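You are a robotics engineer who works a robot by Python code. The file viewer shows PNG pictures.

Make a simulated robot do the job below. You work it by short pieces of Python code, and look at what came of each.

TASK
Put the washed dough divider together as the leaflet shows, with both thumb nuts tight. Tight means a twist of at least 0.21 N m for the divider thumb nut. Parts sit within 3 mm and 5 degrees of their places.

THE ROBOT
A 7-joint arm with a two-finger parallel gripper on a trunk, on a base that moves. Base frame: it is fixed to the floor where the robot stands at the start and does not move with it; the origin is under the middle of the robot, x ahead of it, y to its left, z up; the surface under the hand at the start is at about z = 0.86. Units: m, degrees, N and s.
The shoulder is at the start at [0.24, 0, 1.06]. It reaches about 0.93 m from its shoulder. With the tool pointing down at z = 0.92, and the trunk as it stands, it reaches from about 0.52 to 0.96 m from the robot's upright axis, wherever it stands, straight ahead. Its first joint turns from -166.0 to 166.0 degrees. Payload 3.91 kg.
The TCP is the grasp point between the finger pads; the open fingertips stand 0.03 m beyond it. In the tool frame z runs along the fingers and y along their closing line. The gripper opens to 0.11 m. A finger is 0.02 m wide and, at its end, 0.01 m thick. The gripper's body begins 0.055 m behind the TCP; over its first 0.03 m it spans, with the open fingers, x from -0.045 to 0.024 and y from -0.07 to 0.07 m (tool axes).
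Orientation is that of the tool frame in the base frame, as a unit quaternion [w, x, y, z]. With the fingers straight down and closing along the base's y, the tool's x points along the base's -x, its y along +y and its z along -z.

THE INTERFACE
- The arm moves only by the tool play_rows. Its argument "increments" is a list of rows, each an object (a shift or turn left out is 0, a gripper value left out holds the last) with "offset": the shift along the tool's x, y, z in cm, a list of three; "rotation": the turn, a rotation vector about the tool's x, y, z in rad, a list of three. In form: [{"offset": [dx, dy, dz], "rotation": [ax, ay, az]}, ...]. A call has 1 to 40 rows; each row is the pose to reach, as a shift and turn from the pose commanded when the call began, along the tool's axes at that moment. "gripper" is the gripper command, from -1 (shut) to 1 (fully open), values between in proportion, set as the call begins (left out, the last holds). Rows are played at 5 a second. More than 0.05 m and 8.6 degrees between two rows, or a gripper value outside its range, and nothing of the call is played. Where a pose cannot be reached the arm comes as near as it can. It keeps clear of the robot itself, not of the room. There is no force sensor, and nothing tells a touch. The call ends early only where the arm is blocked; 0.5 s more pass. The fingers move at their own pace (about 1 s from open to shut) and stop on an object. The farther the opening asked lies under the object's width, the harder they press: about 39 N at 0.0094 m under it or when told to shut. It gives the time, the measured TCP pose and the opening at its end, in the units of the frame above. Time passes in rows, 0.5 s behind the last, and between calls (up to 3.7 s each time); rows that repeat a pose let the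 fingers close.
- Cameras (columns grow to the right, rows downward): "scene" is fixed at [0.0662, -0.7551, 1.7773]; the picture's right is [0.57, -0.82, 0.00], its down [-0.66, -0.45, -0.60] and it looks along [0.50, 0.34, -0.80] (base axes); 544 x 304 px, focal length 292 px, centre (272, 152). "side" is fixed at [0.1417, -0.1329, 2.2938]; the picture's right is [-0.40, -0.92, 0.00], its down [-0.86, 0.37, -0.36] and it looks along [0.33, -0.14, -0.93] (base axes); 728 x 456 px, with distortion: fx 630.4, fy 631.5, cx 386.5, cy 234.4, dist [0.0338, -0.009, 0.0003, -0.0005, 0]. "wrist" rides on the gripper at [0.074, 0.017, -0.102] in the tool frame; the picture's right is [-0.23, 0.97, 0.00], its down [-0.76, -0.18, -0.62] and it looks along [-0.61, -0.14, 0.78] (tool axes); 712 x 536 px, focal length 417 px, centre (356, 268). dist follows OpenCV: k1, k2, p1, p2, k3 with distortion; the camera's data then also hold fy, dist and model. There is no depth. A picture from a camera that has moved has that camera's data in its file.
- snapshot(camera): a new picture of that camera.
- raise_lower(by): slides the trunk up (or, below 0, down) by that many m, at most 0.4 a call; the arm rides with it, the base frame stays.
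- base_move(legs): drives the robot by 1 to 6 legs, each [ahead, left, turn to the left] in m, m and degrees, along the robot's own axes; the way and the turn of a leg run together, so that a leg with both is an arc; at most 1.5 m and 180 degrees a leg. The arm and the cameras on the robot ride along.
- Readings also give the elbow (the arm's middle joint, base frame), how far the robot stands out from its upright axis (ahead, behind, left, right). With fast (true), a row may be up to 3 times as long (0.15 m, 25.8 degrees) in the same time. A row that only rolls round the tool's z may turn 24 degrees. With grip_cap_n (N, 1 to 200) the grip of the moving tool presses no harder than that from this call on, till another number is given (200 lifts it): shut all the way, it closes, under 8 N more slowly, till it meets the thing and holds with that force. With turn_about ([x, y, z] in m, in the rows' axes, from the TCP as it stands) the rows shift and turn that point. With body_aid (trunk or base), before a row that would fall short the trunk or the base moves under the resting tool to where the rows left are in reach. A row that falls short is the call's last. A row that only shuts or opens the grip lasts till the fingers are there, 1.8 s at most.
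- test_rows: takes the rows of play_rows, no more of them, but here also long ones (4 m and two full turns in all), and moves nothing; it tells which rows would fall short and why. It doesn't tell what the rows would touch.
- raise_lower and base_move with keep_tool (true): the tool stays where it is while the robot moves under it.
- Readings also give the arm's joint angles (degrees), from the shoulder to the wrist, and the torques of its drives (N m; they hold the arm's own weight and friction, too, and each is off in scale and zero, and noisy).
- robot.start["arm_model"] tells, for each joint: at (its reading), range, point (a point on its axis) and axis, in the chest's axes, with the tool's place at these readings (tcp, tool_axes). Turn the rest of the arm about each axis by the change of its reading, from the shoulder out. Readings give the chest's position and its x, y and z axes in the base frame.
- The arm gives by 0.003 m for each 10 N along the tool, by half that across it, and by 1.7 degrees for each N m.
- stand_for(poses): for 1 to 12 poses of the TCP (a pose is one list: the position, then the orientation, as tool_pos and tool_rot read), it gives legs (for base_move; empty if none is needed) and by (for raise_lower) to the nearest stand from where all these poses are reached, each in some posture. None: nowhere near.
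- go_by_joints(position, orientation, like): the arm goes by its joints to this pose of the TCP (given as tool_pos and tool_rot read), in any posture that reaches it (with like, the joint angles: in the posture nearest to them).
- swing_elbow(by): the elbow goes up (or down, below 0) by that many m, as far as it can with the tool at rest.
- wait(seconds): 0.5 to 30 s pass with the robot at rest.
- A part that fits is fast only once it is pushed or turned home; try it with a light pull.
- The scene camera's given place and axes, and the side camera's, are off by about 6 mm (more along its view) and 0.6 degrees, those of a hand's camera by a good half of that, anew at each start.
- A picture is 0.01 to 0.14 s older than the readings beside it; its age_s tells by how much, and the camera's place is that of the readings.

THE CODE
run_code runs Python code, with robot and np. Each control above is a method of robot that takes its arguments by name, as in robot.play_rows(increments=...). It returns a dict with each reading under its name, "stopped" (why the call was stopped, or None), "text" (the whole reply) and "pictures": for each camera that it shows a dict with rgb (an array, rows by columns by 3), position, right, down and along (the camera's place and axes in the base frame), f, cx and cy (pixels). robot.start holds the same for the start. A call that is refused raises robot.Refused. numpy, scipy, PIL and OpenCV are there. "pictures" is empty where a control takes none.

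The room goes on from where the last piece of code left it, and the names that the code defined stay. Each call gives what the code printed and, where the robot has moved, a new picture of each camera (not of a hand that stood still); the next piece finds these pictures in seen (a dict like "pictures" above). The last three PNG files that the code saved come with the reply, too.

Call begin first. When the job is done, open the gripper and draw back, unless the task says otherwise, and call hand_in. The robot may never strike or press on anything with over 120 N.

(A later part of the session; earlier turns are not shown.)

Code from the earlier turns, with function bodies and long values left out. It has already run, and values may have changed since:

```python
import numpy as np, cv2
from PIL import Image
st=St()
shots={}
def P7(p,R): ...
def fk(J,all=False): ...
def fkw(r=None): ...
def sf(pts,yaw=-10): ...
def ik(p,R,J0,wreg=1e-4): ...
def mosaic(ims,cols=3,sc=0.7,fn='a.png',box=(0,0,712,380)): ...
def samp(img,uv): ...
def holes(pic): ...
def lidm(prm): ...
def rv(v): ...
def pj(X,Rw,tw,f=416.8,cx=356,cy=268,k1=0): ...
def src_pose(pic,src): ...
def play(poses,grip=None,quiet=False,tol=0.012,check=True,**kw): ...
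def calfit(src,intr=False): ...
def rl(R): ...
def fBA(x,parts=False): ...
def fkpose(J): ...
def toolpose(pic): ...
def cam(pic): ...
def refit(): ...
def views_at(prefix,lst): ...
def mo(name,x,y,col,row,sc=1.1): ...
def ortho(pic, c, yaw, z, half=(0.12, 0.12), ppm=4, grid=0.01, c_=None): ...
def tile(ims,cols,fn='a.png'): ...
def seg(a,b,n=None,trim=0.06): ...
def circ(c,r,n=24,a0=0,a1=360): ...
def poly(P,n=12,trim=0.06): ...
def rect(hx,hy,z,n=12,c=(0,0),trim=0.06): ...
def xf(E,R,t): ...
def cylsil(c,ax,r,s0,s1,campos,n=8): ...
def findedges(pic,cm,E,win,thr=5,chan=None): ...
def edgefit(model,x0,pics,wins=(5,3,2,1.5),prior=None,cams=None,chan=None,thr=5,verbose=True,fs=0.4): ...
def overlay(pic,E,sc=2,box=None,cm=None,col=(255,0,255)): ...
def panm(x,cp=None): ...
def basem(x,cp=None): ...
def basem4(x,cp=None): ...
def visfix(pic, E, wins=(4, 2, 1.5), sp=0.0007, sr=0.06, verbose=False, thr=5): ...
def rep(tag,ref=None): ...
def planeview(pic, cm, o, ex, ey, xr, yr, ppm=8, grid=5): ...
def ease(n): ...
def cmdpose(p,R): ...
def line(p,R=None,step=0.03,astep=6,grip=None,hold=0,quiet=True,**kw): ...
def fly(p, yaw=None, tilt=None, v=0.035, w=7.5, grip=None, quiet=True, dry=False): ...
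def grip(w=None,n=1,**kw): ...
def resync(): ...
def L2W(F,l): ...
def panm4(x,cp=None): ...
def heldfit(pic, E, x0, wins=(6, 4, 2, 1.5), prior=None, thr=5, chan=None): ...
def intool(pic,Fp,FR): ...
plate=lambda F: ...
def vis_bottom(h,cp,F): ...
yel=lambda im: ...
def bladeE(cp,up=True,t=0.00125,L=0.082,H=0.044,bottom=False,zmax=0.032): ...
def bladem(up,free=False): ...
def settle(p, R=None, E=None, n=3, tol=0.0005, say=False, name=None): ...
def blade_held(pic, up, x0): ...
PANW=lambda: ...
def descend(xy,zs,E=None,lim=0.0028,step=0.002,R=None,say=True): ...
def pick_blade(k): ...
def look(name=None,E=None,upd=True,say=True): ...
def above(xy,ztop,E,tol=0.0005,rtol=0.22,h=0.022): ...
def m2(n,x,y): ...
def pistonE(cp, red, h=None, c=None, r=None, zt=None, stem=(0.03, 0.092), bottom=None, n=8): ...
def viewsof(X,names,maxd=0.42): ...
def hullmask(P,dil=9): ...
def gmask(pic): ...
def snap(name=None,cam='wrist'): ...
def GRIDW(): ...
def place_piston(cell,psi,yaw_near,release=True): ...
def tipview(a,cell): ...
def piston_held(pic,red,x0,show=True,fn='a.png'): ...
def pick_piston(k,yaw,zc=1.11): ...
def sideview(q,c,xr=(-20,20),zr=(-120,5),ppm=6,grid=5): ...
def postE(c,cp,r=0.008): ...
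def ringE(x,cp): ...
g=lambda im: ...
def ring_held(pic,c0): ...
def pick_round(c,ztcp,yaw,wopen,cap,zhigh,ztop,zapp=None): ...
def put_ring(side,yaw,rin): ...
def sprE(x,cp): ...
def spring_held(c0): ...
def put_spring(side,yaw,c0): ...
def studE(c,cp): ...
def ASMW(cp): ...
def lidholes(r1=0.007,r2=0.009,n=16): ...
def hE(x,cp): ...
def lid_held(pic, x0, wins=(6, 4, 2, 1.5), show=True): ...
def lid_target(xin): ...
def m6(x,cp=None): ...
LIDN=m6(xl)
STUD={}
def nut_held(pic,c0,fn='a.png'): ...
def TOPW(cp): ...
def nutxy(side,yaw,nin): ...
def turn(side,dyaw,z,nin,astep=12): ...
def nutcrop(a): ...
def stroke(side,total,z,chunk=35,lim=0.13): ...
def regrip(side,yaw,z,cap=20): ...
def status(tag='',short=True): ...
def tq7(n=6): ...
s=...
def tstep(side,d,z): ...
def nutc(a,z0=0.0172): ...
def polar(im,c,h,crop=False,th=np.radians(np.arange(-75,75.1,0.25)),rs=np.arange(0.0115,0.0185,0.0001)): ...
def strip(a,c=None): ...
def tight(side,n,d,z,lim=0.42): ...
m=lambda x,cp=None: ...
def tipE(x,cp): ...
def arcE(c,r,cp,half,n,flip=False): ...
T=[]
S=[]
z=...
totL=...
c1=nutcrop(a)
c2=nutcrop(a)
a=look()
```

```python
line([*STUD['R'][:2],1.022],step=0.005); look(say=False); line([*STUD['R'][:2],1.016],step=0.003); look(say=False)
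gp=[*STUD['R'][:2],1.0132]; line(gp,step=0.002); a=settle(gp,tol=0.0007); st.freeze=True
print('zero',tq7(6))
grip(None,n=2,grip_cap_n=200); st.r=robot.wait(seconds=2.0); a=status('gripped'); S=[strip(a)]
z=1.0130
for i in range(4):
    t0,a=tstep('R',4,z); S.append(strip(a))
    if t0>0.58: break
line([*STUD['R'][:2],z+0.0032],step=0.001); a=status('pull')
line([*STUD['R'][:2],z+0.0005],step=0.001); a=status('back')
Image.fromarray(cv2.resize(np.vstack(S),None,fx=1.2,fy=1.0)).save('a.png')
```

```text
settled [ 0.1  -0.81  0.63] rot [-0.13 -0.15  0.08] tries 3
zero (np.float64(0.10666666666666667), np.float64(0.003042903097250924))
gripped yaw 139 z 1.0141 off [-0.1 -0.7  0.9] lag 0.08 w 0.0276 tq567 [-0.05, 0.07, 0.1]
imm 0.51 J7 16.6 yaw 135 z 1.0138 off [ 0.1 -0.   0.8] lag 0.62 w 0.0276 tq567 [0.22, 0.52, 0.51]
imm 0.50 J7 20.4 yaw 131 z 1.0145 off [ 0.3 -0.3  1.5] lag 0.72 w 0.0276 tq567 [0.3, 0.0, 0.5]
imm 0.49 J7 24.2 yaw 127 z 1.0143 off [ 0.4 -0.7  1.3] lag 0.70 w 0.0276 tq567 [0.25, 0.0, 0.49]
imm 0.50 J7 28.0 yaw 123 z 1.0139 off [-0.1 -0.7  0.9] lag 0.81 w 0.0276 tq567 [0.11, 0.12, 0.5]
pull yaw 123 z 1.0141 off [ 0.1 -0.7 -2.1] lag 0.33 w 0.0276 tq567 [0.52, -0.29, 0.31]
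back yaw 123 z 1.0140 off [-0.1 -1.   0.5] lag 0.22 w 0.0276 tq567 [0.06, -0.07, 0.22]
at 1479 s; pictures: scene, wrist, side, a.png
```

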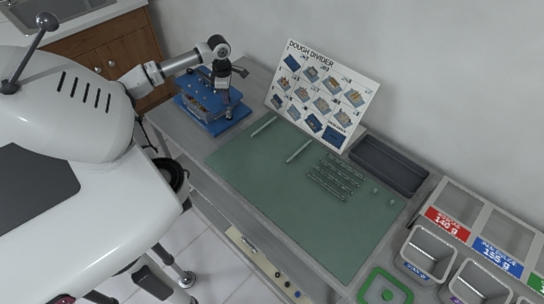

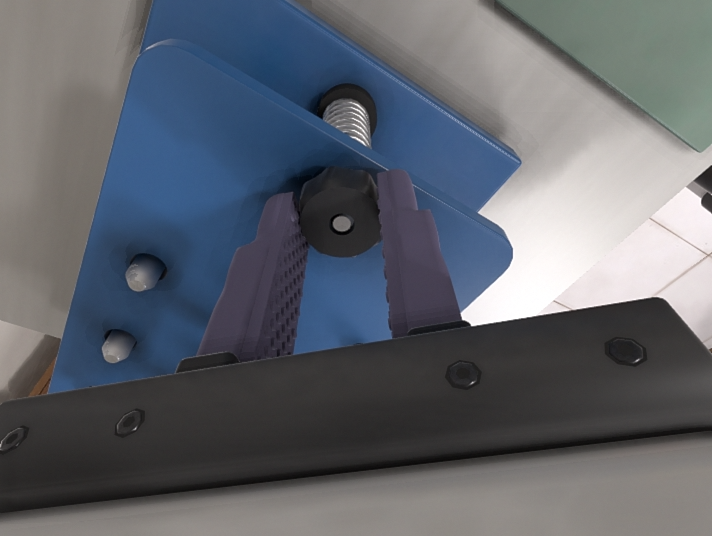

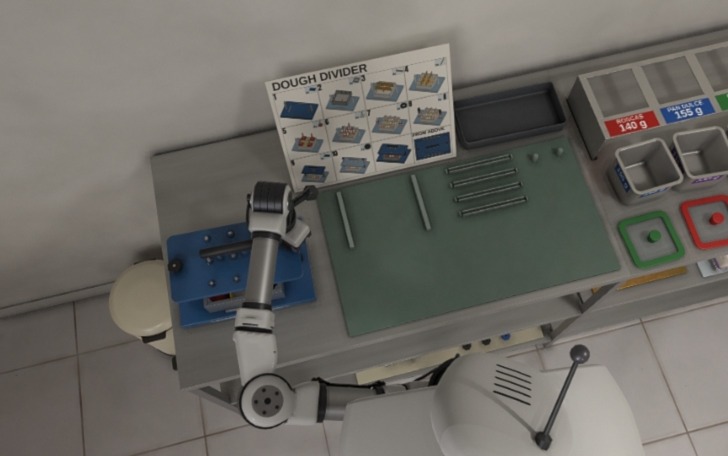

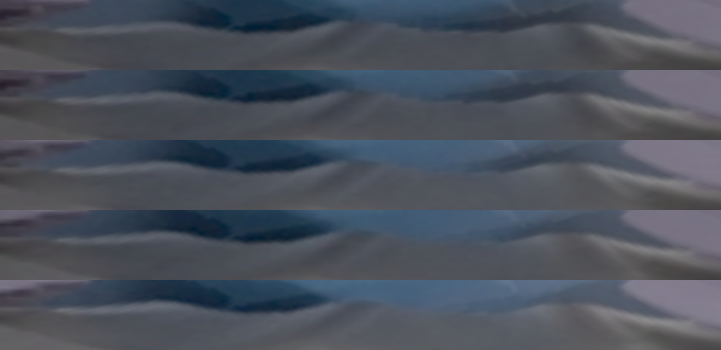

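```python
grip(0.044,n=4); st.freeze=False
line([*STUD['R'][:2],1.03],step=0.005); fly([*STUD['R'][:2],1.11],v=0.03)
fly([0.66,0.0,1.16],220); fly([0.64,0.01,1.16],349,grip=1.0); a=look('fin0')
tile([cv2.resize(g(a['rgb'][:400]),None,fx=2,fy=2,interpolation=cv2.INTER_CUBIC)],1,'a.png')
```

```text
look fin0 pos [0.6406 0.0096 1.1605] off(mm) [ 0.6  -0.37  0.48] rot [-0.01  0.11 -2.24] bias [-0.3 -0.2 -0.7] w 0.11 J7 -172.3 tq [0.67, 16.58, -7.04, -1.99, 0.0, 0.04, 0.06]
at 1493 s; pictures: scene, wrist, side, a.png
```

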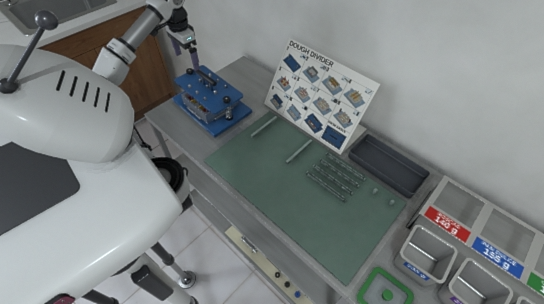

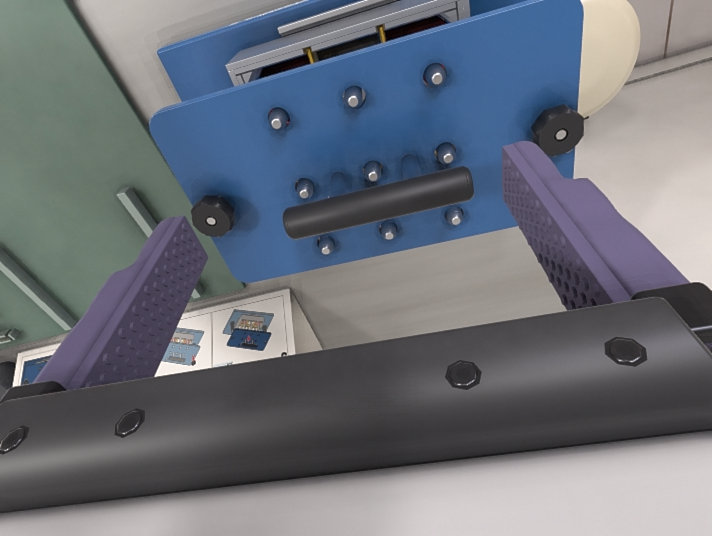

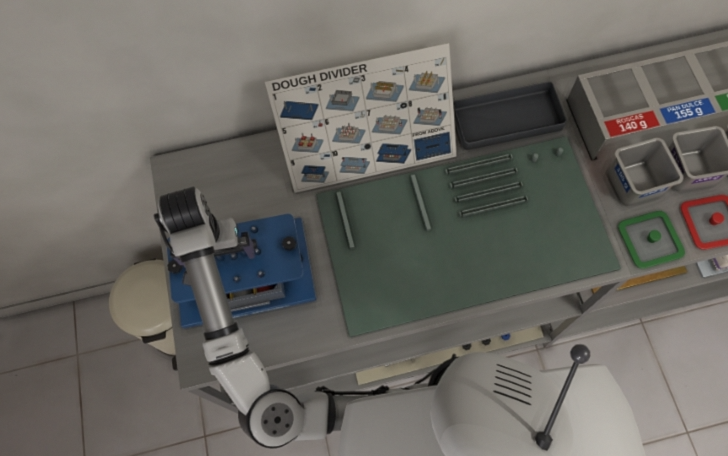

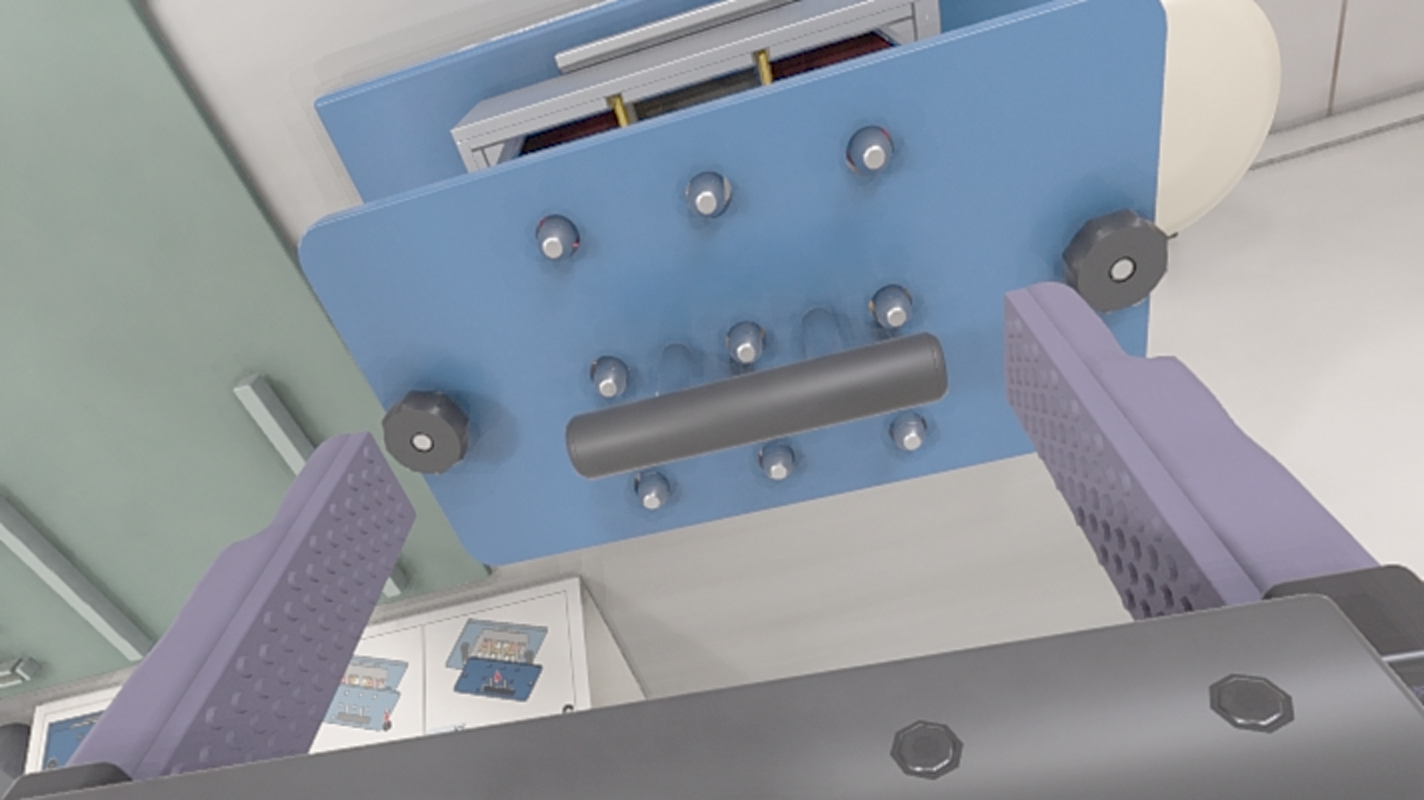

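```python
fly([0.64,0.01,1.16],325); st.samples=[]
fv=[]
for p,yw in (([0.60,0.06,1.09],335),([0.58,-0.10,1.09],300)):
    t=fly(p,yw,dry=True); print(t[:80])
    if t.startswith('every'): fly(p,yw); fv.append(look(upd=False))
tile([cv2.resize(g(q['rgb'][:380]),None,fx=1.8,fy=1.8,interpolation=cv2.INTER_CUBIC) for q in fv],1,'a.png')
tile([cv2.resize(shots['leafC']['rgb'],None,fx=1.8,fy=1.8,interpolation=cv2.INTER_CUBIC)],1,'b.png')
```

```text
every row is in reach
look None pos [0.6028 0.0606 1.092 ] off(mm) [2.83 0.62 1.96] rot [0.08 0.13 0.27] bias [-0.3 -0.2 -0.7] w 0.11 J7 -155.5 tq [0.21, 16.21, -7.52, -2.15, 0.07, 0.02, 0.15]
every row is in reach
look None pos [ 0.5776 -0.0996  1.0899] off(mm) [-2.44  0.4  -0.13] rot [0.1  0.1  0.21] bias [-0.3 -0.2 -0.7] w 0.11 J7 -146.2 tq [0.17, 12.28, -7.29, -3.47, -0.01, 0.12, 0.13]
at 1498 s; pictures: scene, wrist, side, a.png, b.png
```

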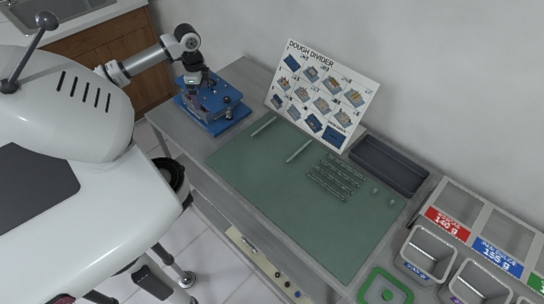

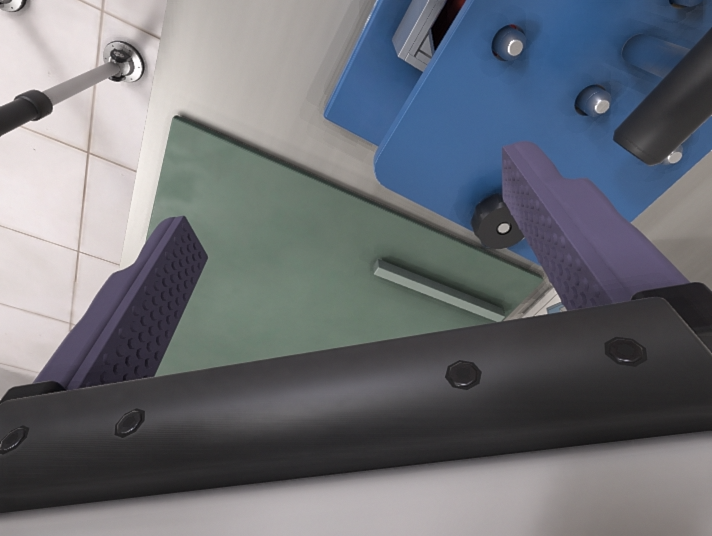

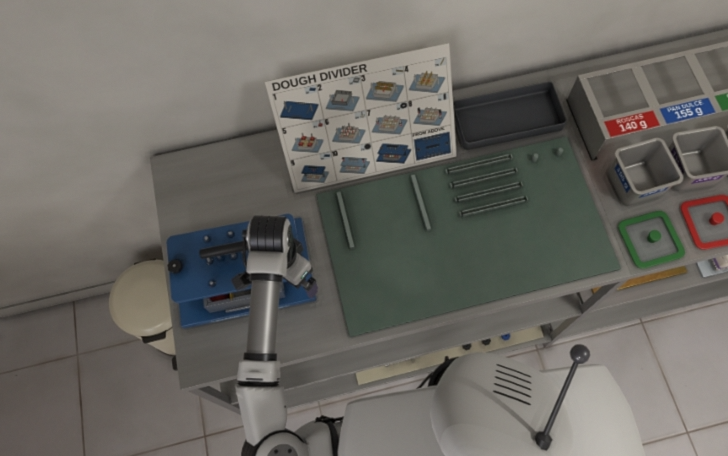

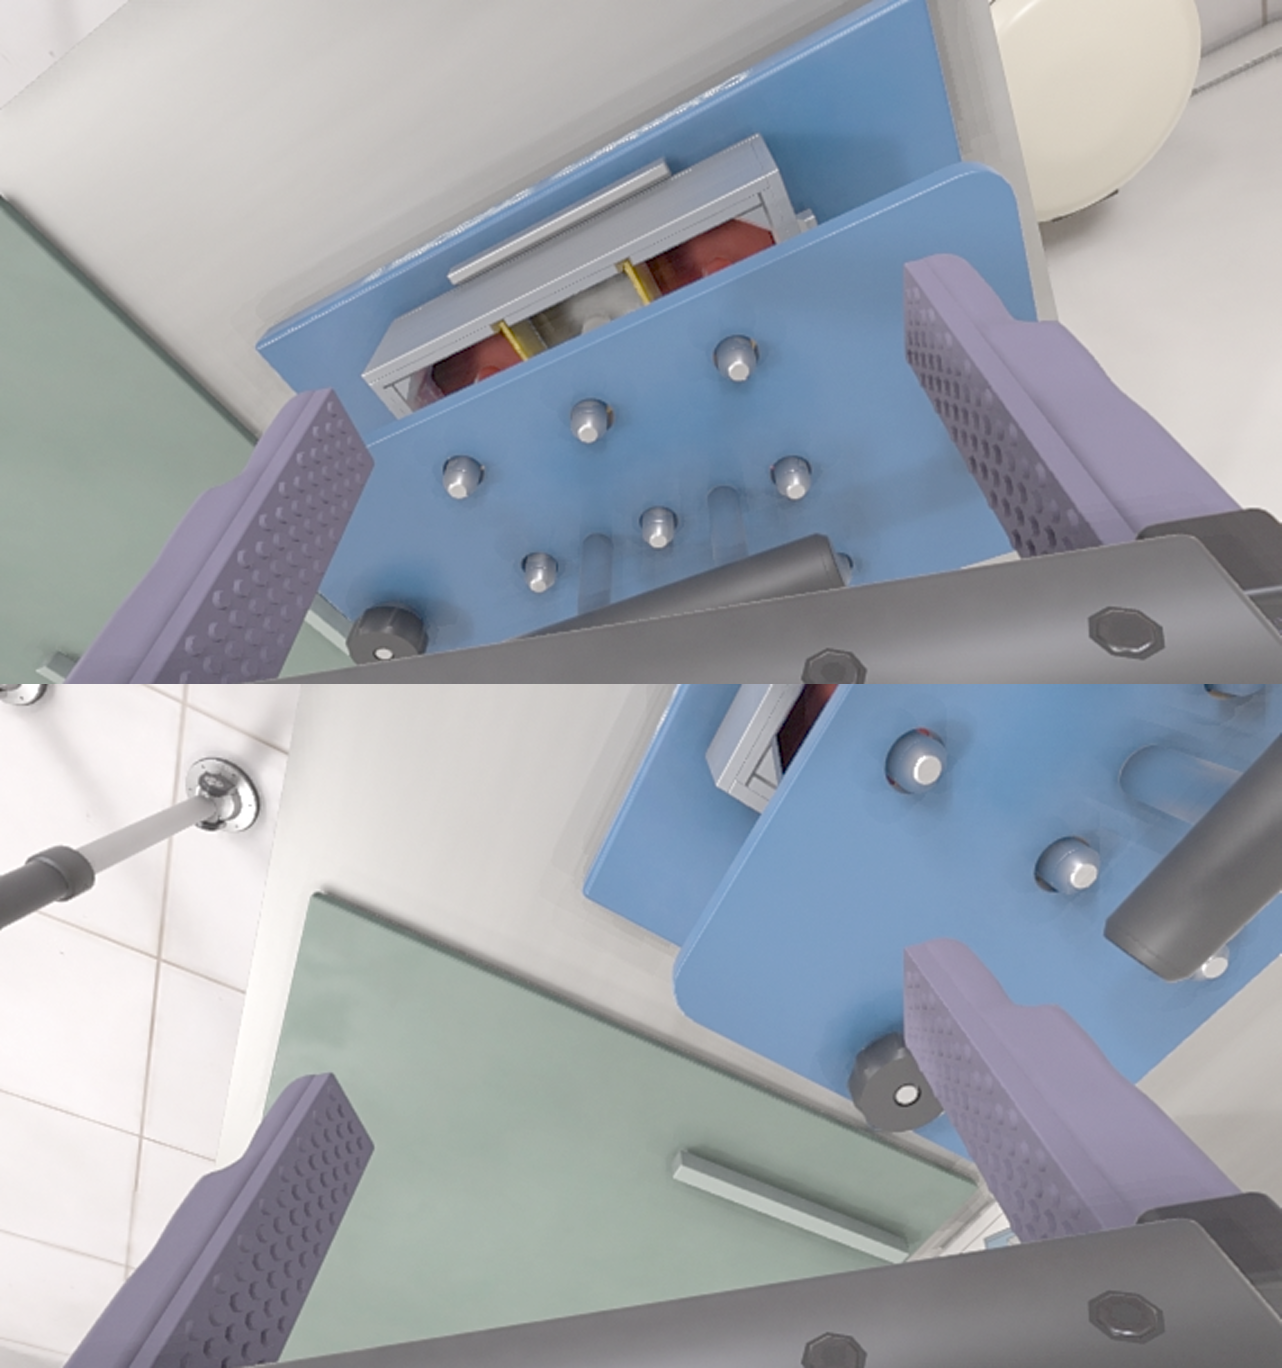

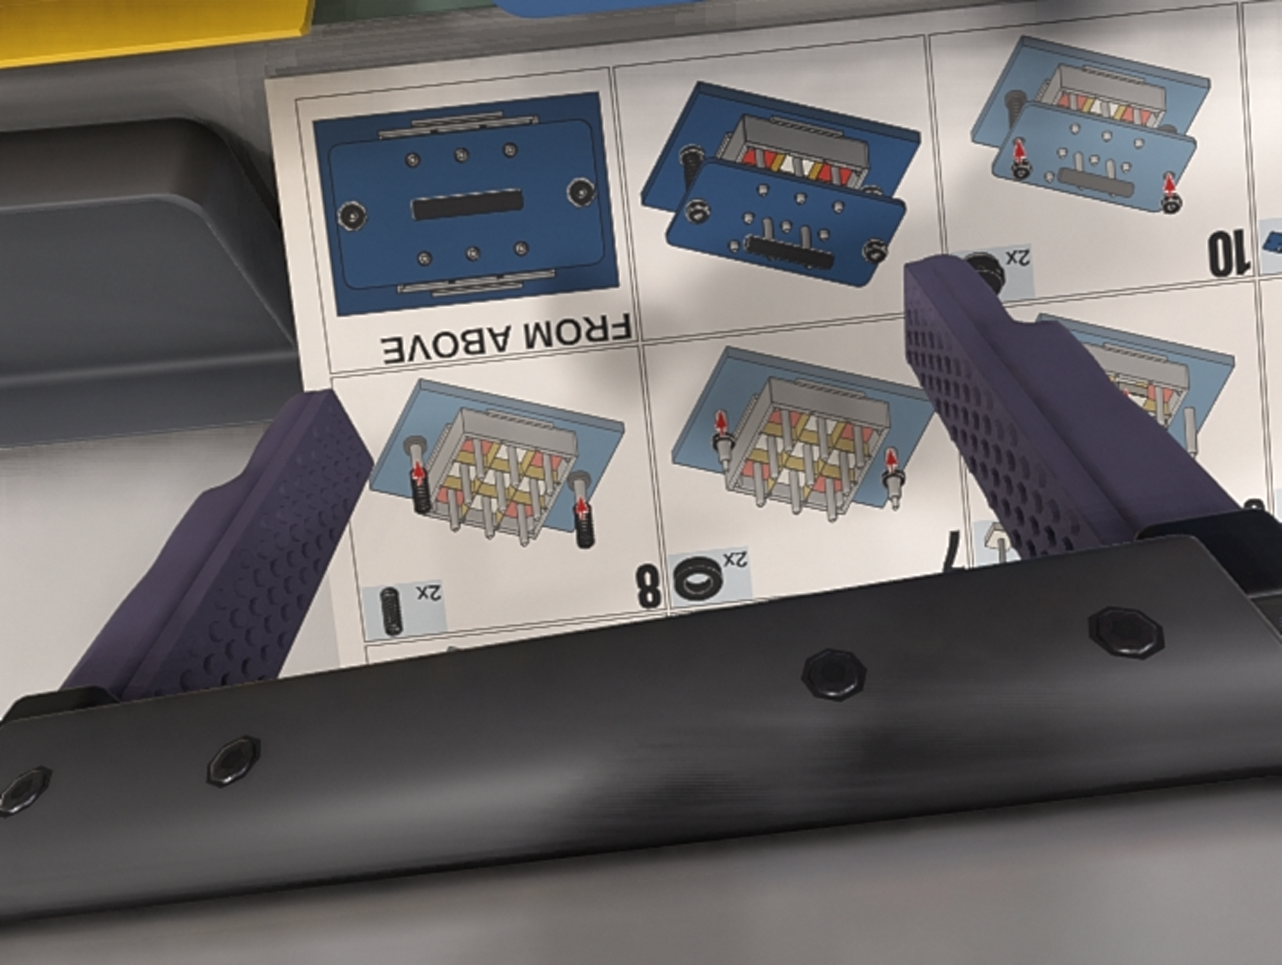

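```python
cen=np.array([0.7004,0.0004,0.976])
def lidm(x,cp=None):
    R=rv(np.array(x[3:])*1e-3); E=LIDN.copy(); E[:,:3]=(E[:,:3]-cen)@R.T+cen+np.array(x[:3])*1e-3; E[:,3:6]=E[:,3:6]@R.T; return E
x=edgefit(lidm,np.zeros(6),[shots['fin0']]+fv,(4,2.5,1.5),thr=5)
print('plate shift mm',np.round(x[:3],2),'turn deg',np.round(np.degrees(x[3:]*1e-3),2))
fly([0.58,-0.15,1.16],220); fly([0.52,-0.42,1.16],130); st.r=robot.wait(seconds=2)
print(st.r['width'],st.r['tool_pos'])
s=robot.snapshot(camera='side')['pictures']['side']['rgb']; s2=robot.snapshot(camera='scene')['pictures']['scene']['rgb']
Image.fromarray(np.hstack([cv2.resize(g(s[195:345,150:330]),(720,600),interpolation=cv2.INTER_CUBIC),cv2.resize(g(s2[50:150,160:270]),(660,600),interpolation=cv2.INTER_CUBIC)])).save('a.png')
st0=robot.start['pictures']['side']['rgb']; Image.fromarray(np.hstack([st0,s])).save('b.png')
```

```text
n 545 med 0.35 x [ 1.3725 -0.3415  0.0788 -2.7426 11.4723 -3.7463]
plate shift mm [ 1.37 -0.34  0.08] turn deg [-0.16  0.66 -0.21]
STOPPED time_s: 1505.5
tool_pos: [0.5053, -0.4156, 1.161]
tool_rot: [-0.002, 0.907, -0.42, -0.002]
width: 0.11
joint angles: [-62.8, 113.0, 51.1, 118.0, 49.2, 109.3, -36.1]
joint torques: [0.23, 10.65, -5.71, -4.67, 0.01, -0.08, 0.04]
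elbow: [0.4542, -0.086, 1.2259]
joints allow a turn about the tool's z of: [210.0, -30.0]
trunk travel left (down, up): [-0.58, 0.103]
robot x, y, heading: [-0.0151, -0.2479, -15.2]
stands out: [0.622, 0.34, 0.34, 0.34]
chest position: [0.12, -0.2815, 1.0657]
chest axes: [[0.9652, -0.2616, -0.0001], [0.2616, 0.9652, 0.0], [0.0001, -0.0001, 1.0]]
Traceback (most recent call last):
  File "code118", line 6, in <module>
    fly([0.58,-0.15,1.16],220); fly([0.52,-0.42,1.16],130); st.r=robot.wait(seconds=2)
                                ~~~^^^^^^^^^^^^^^^^^^^^^^^
  File "code29", line 18, in fly
    r=play(ps,grip,quiet=quiet); st.dp,st.dR,st.yaw=p,Rdown(yaw)@rv(t1),yaw
  File "code17", line 15, in play
    print('STOPPED',r['text']); st.p,st.R=meas(); st.log=[]; st.epoch+=1; raise RuntimeError('stopped')
                                                                          ^^^^^^^^^^^^^^^^^^^^^^^^^^^^^
RuntimeError: stopped
at 1506 s; pictures: scene, wrist, side
```

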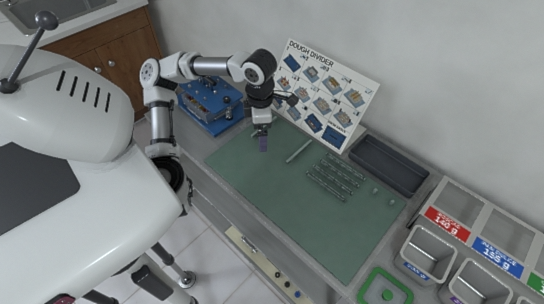

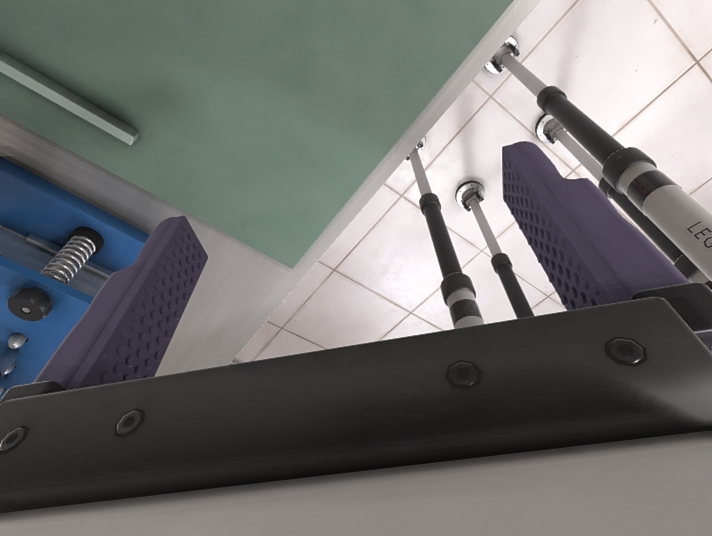

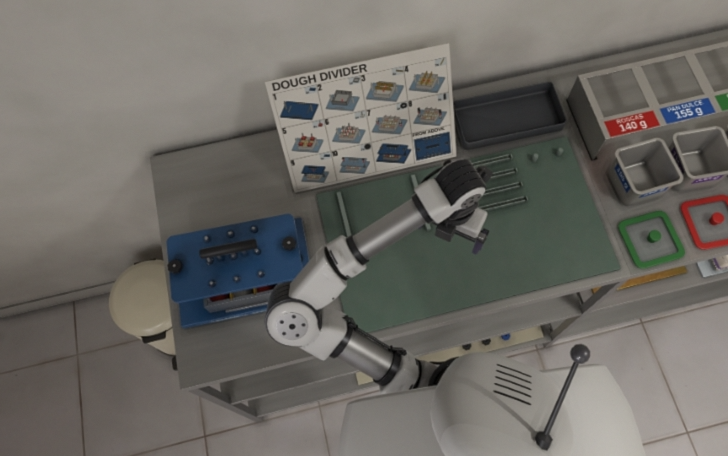

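```python
st.r=robot.wait(seconds=2); print(st.r['stopped'],st.r['width'],st.r['tool_pos'],st.r['joint torques'])
s=robot.snapshot(camera='side')['pictures']['side']['rgb']; s2=robot.snapshot(camera='scene')['pictures']['scene']['rgb']
w=robot.snapshot(camera='wrist')['pictures']['wrist']['rgb']
Image.fromarray(np.hstack([cv2.resize(g(s[195:345,150:330]),(720,600),interpolation=cv2.INTER_CUBIC),cv2.resize(g(w[200:350,0:150]),(600,600),interpolation=cv2.INTER_CUBIC)])).save('a.png')
st0=robot.start['pictures']['side']['rgb']; Image.fromarray(np.hstack([st0,s])).save('b.png')
```

```text
None 0.11 [0.5053, -0.4153, 1.1611] [0.14, 10.74, -5.87, -4.42, 0.0, 0.01, 0.12]
at 1508 s; pictures: scene, wrist, side, a.png, b.png
```

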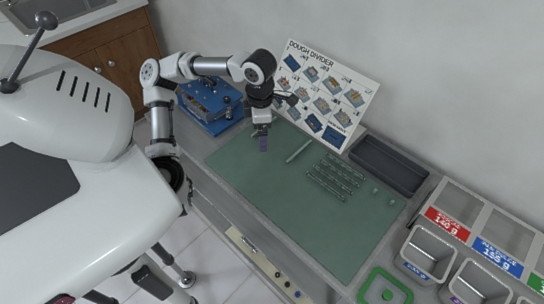

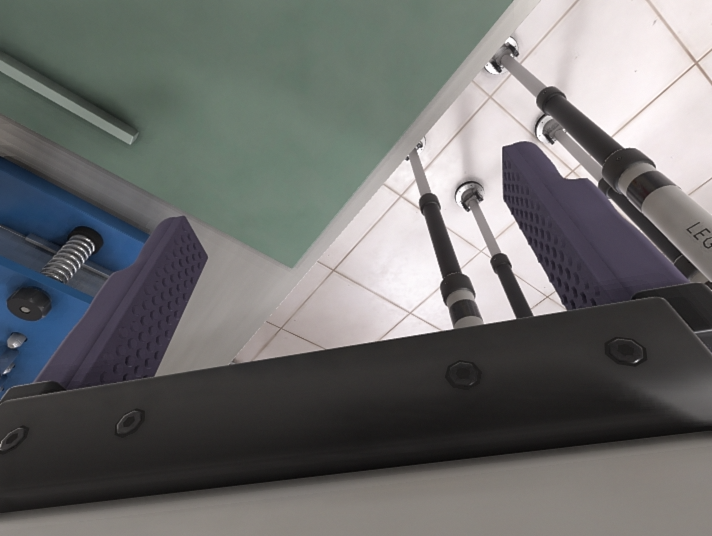

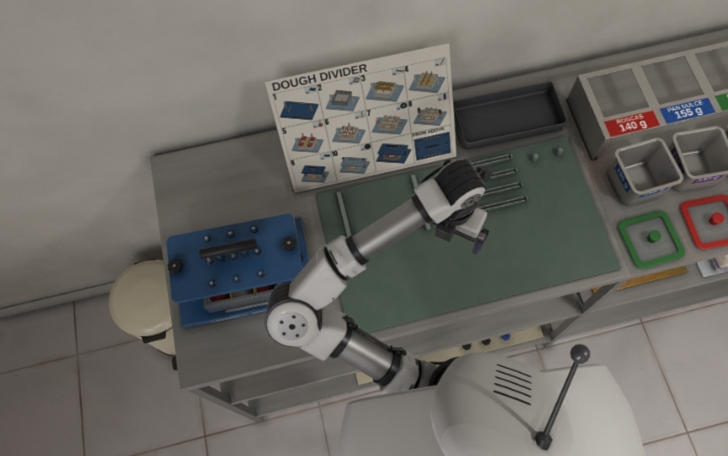

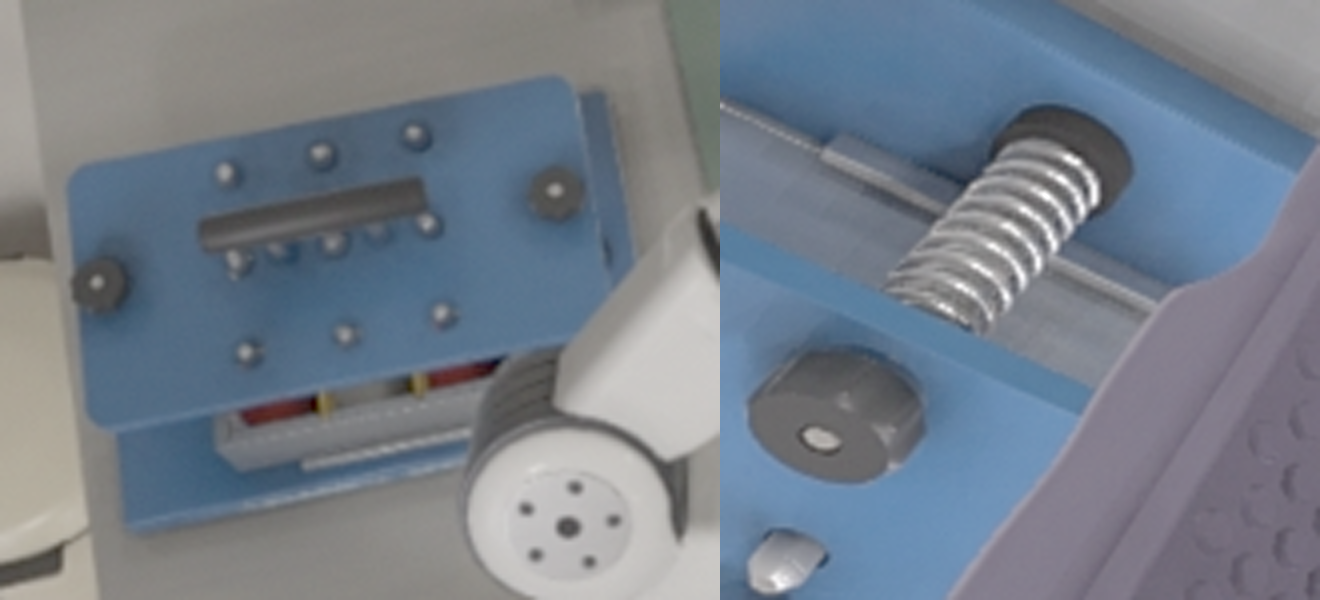

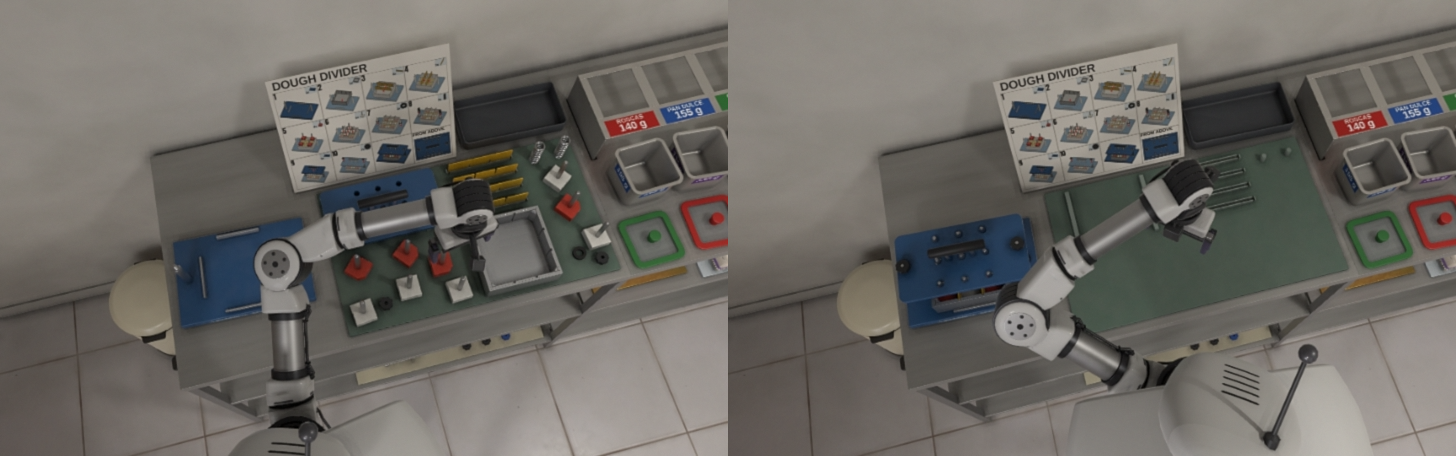

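Request:
hand_in()

```text
Handed in.
```

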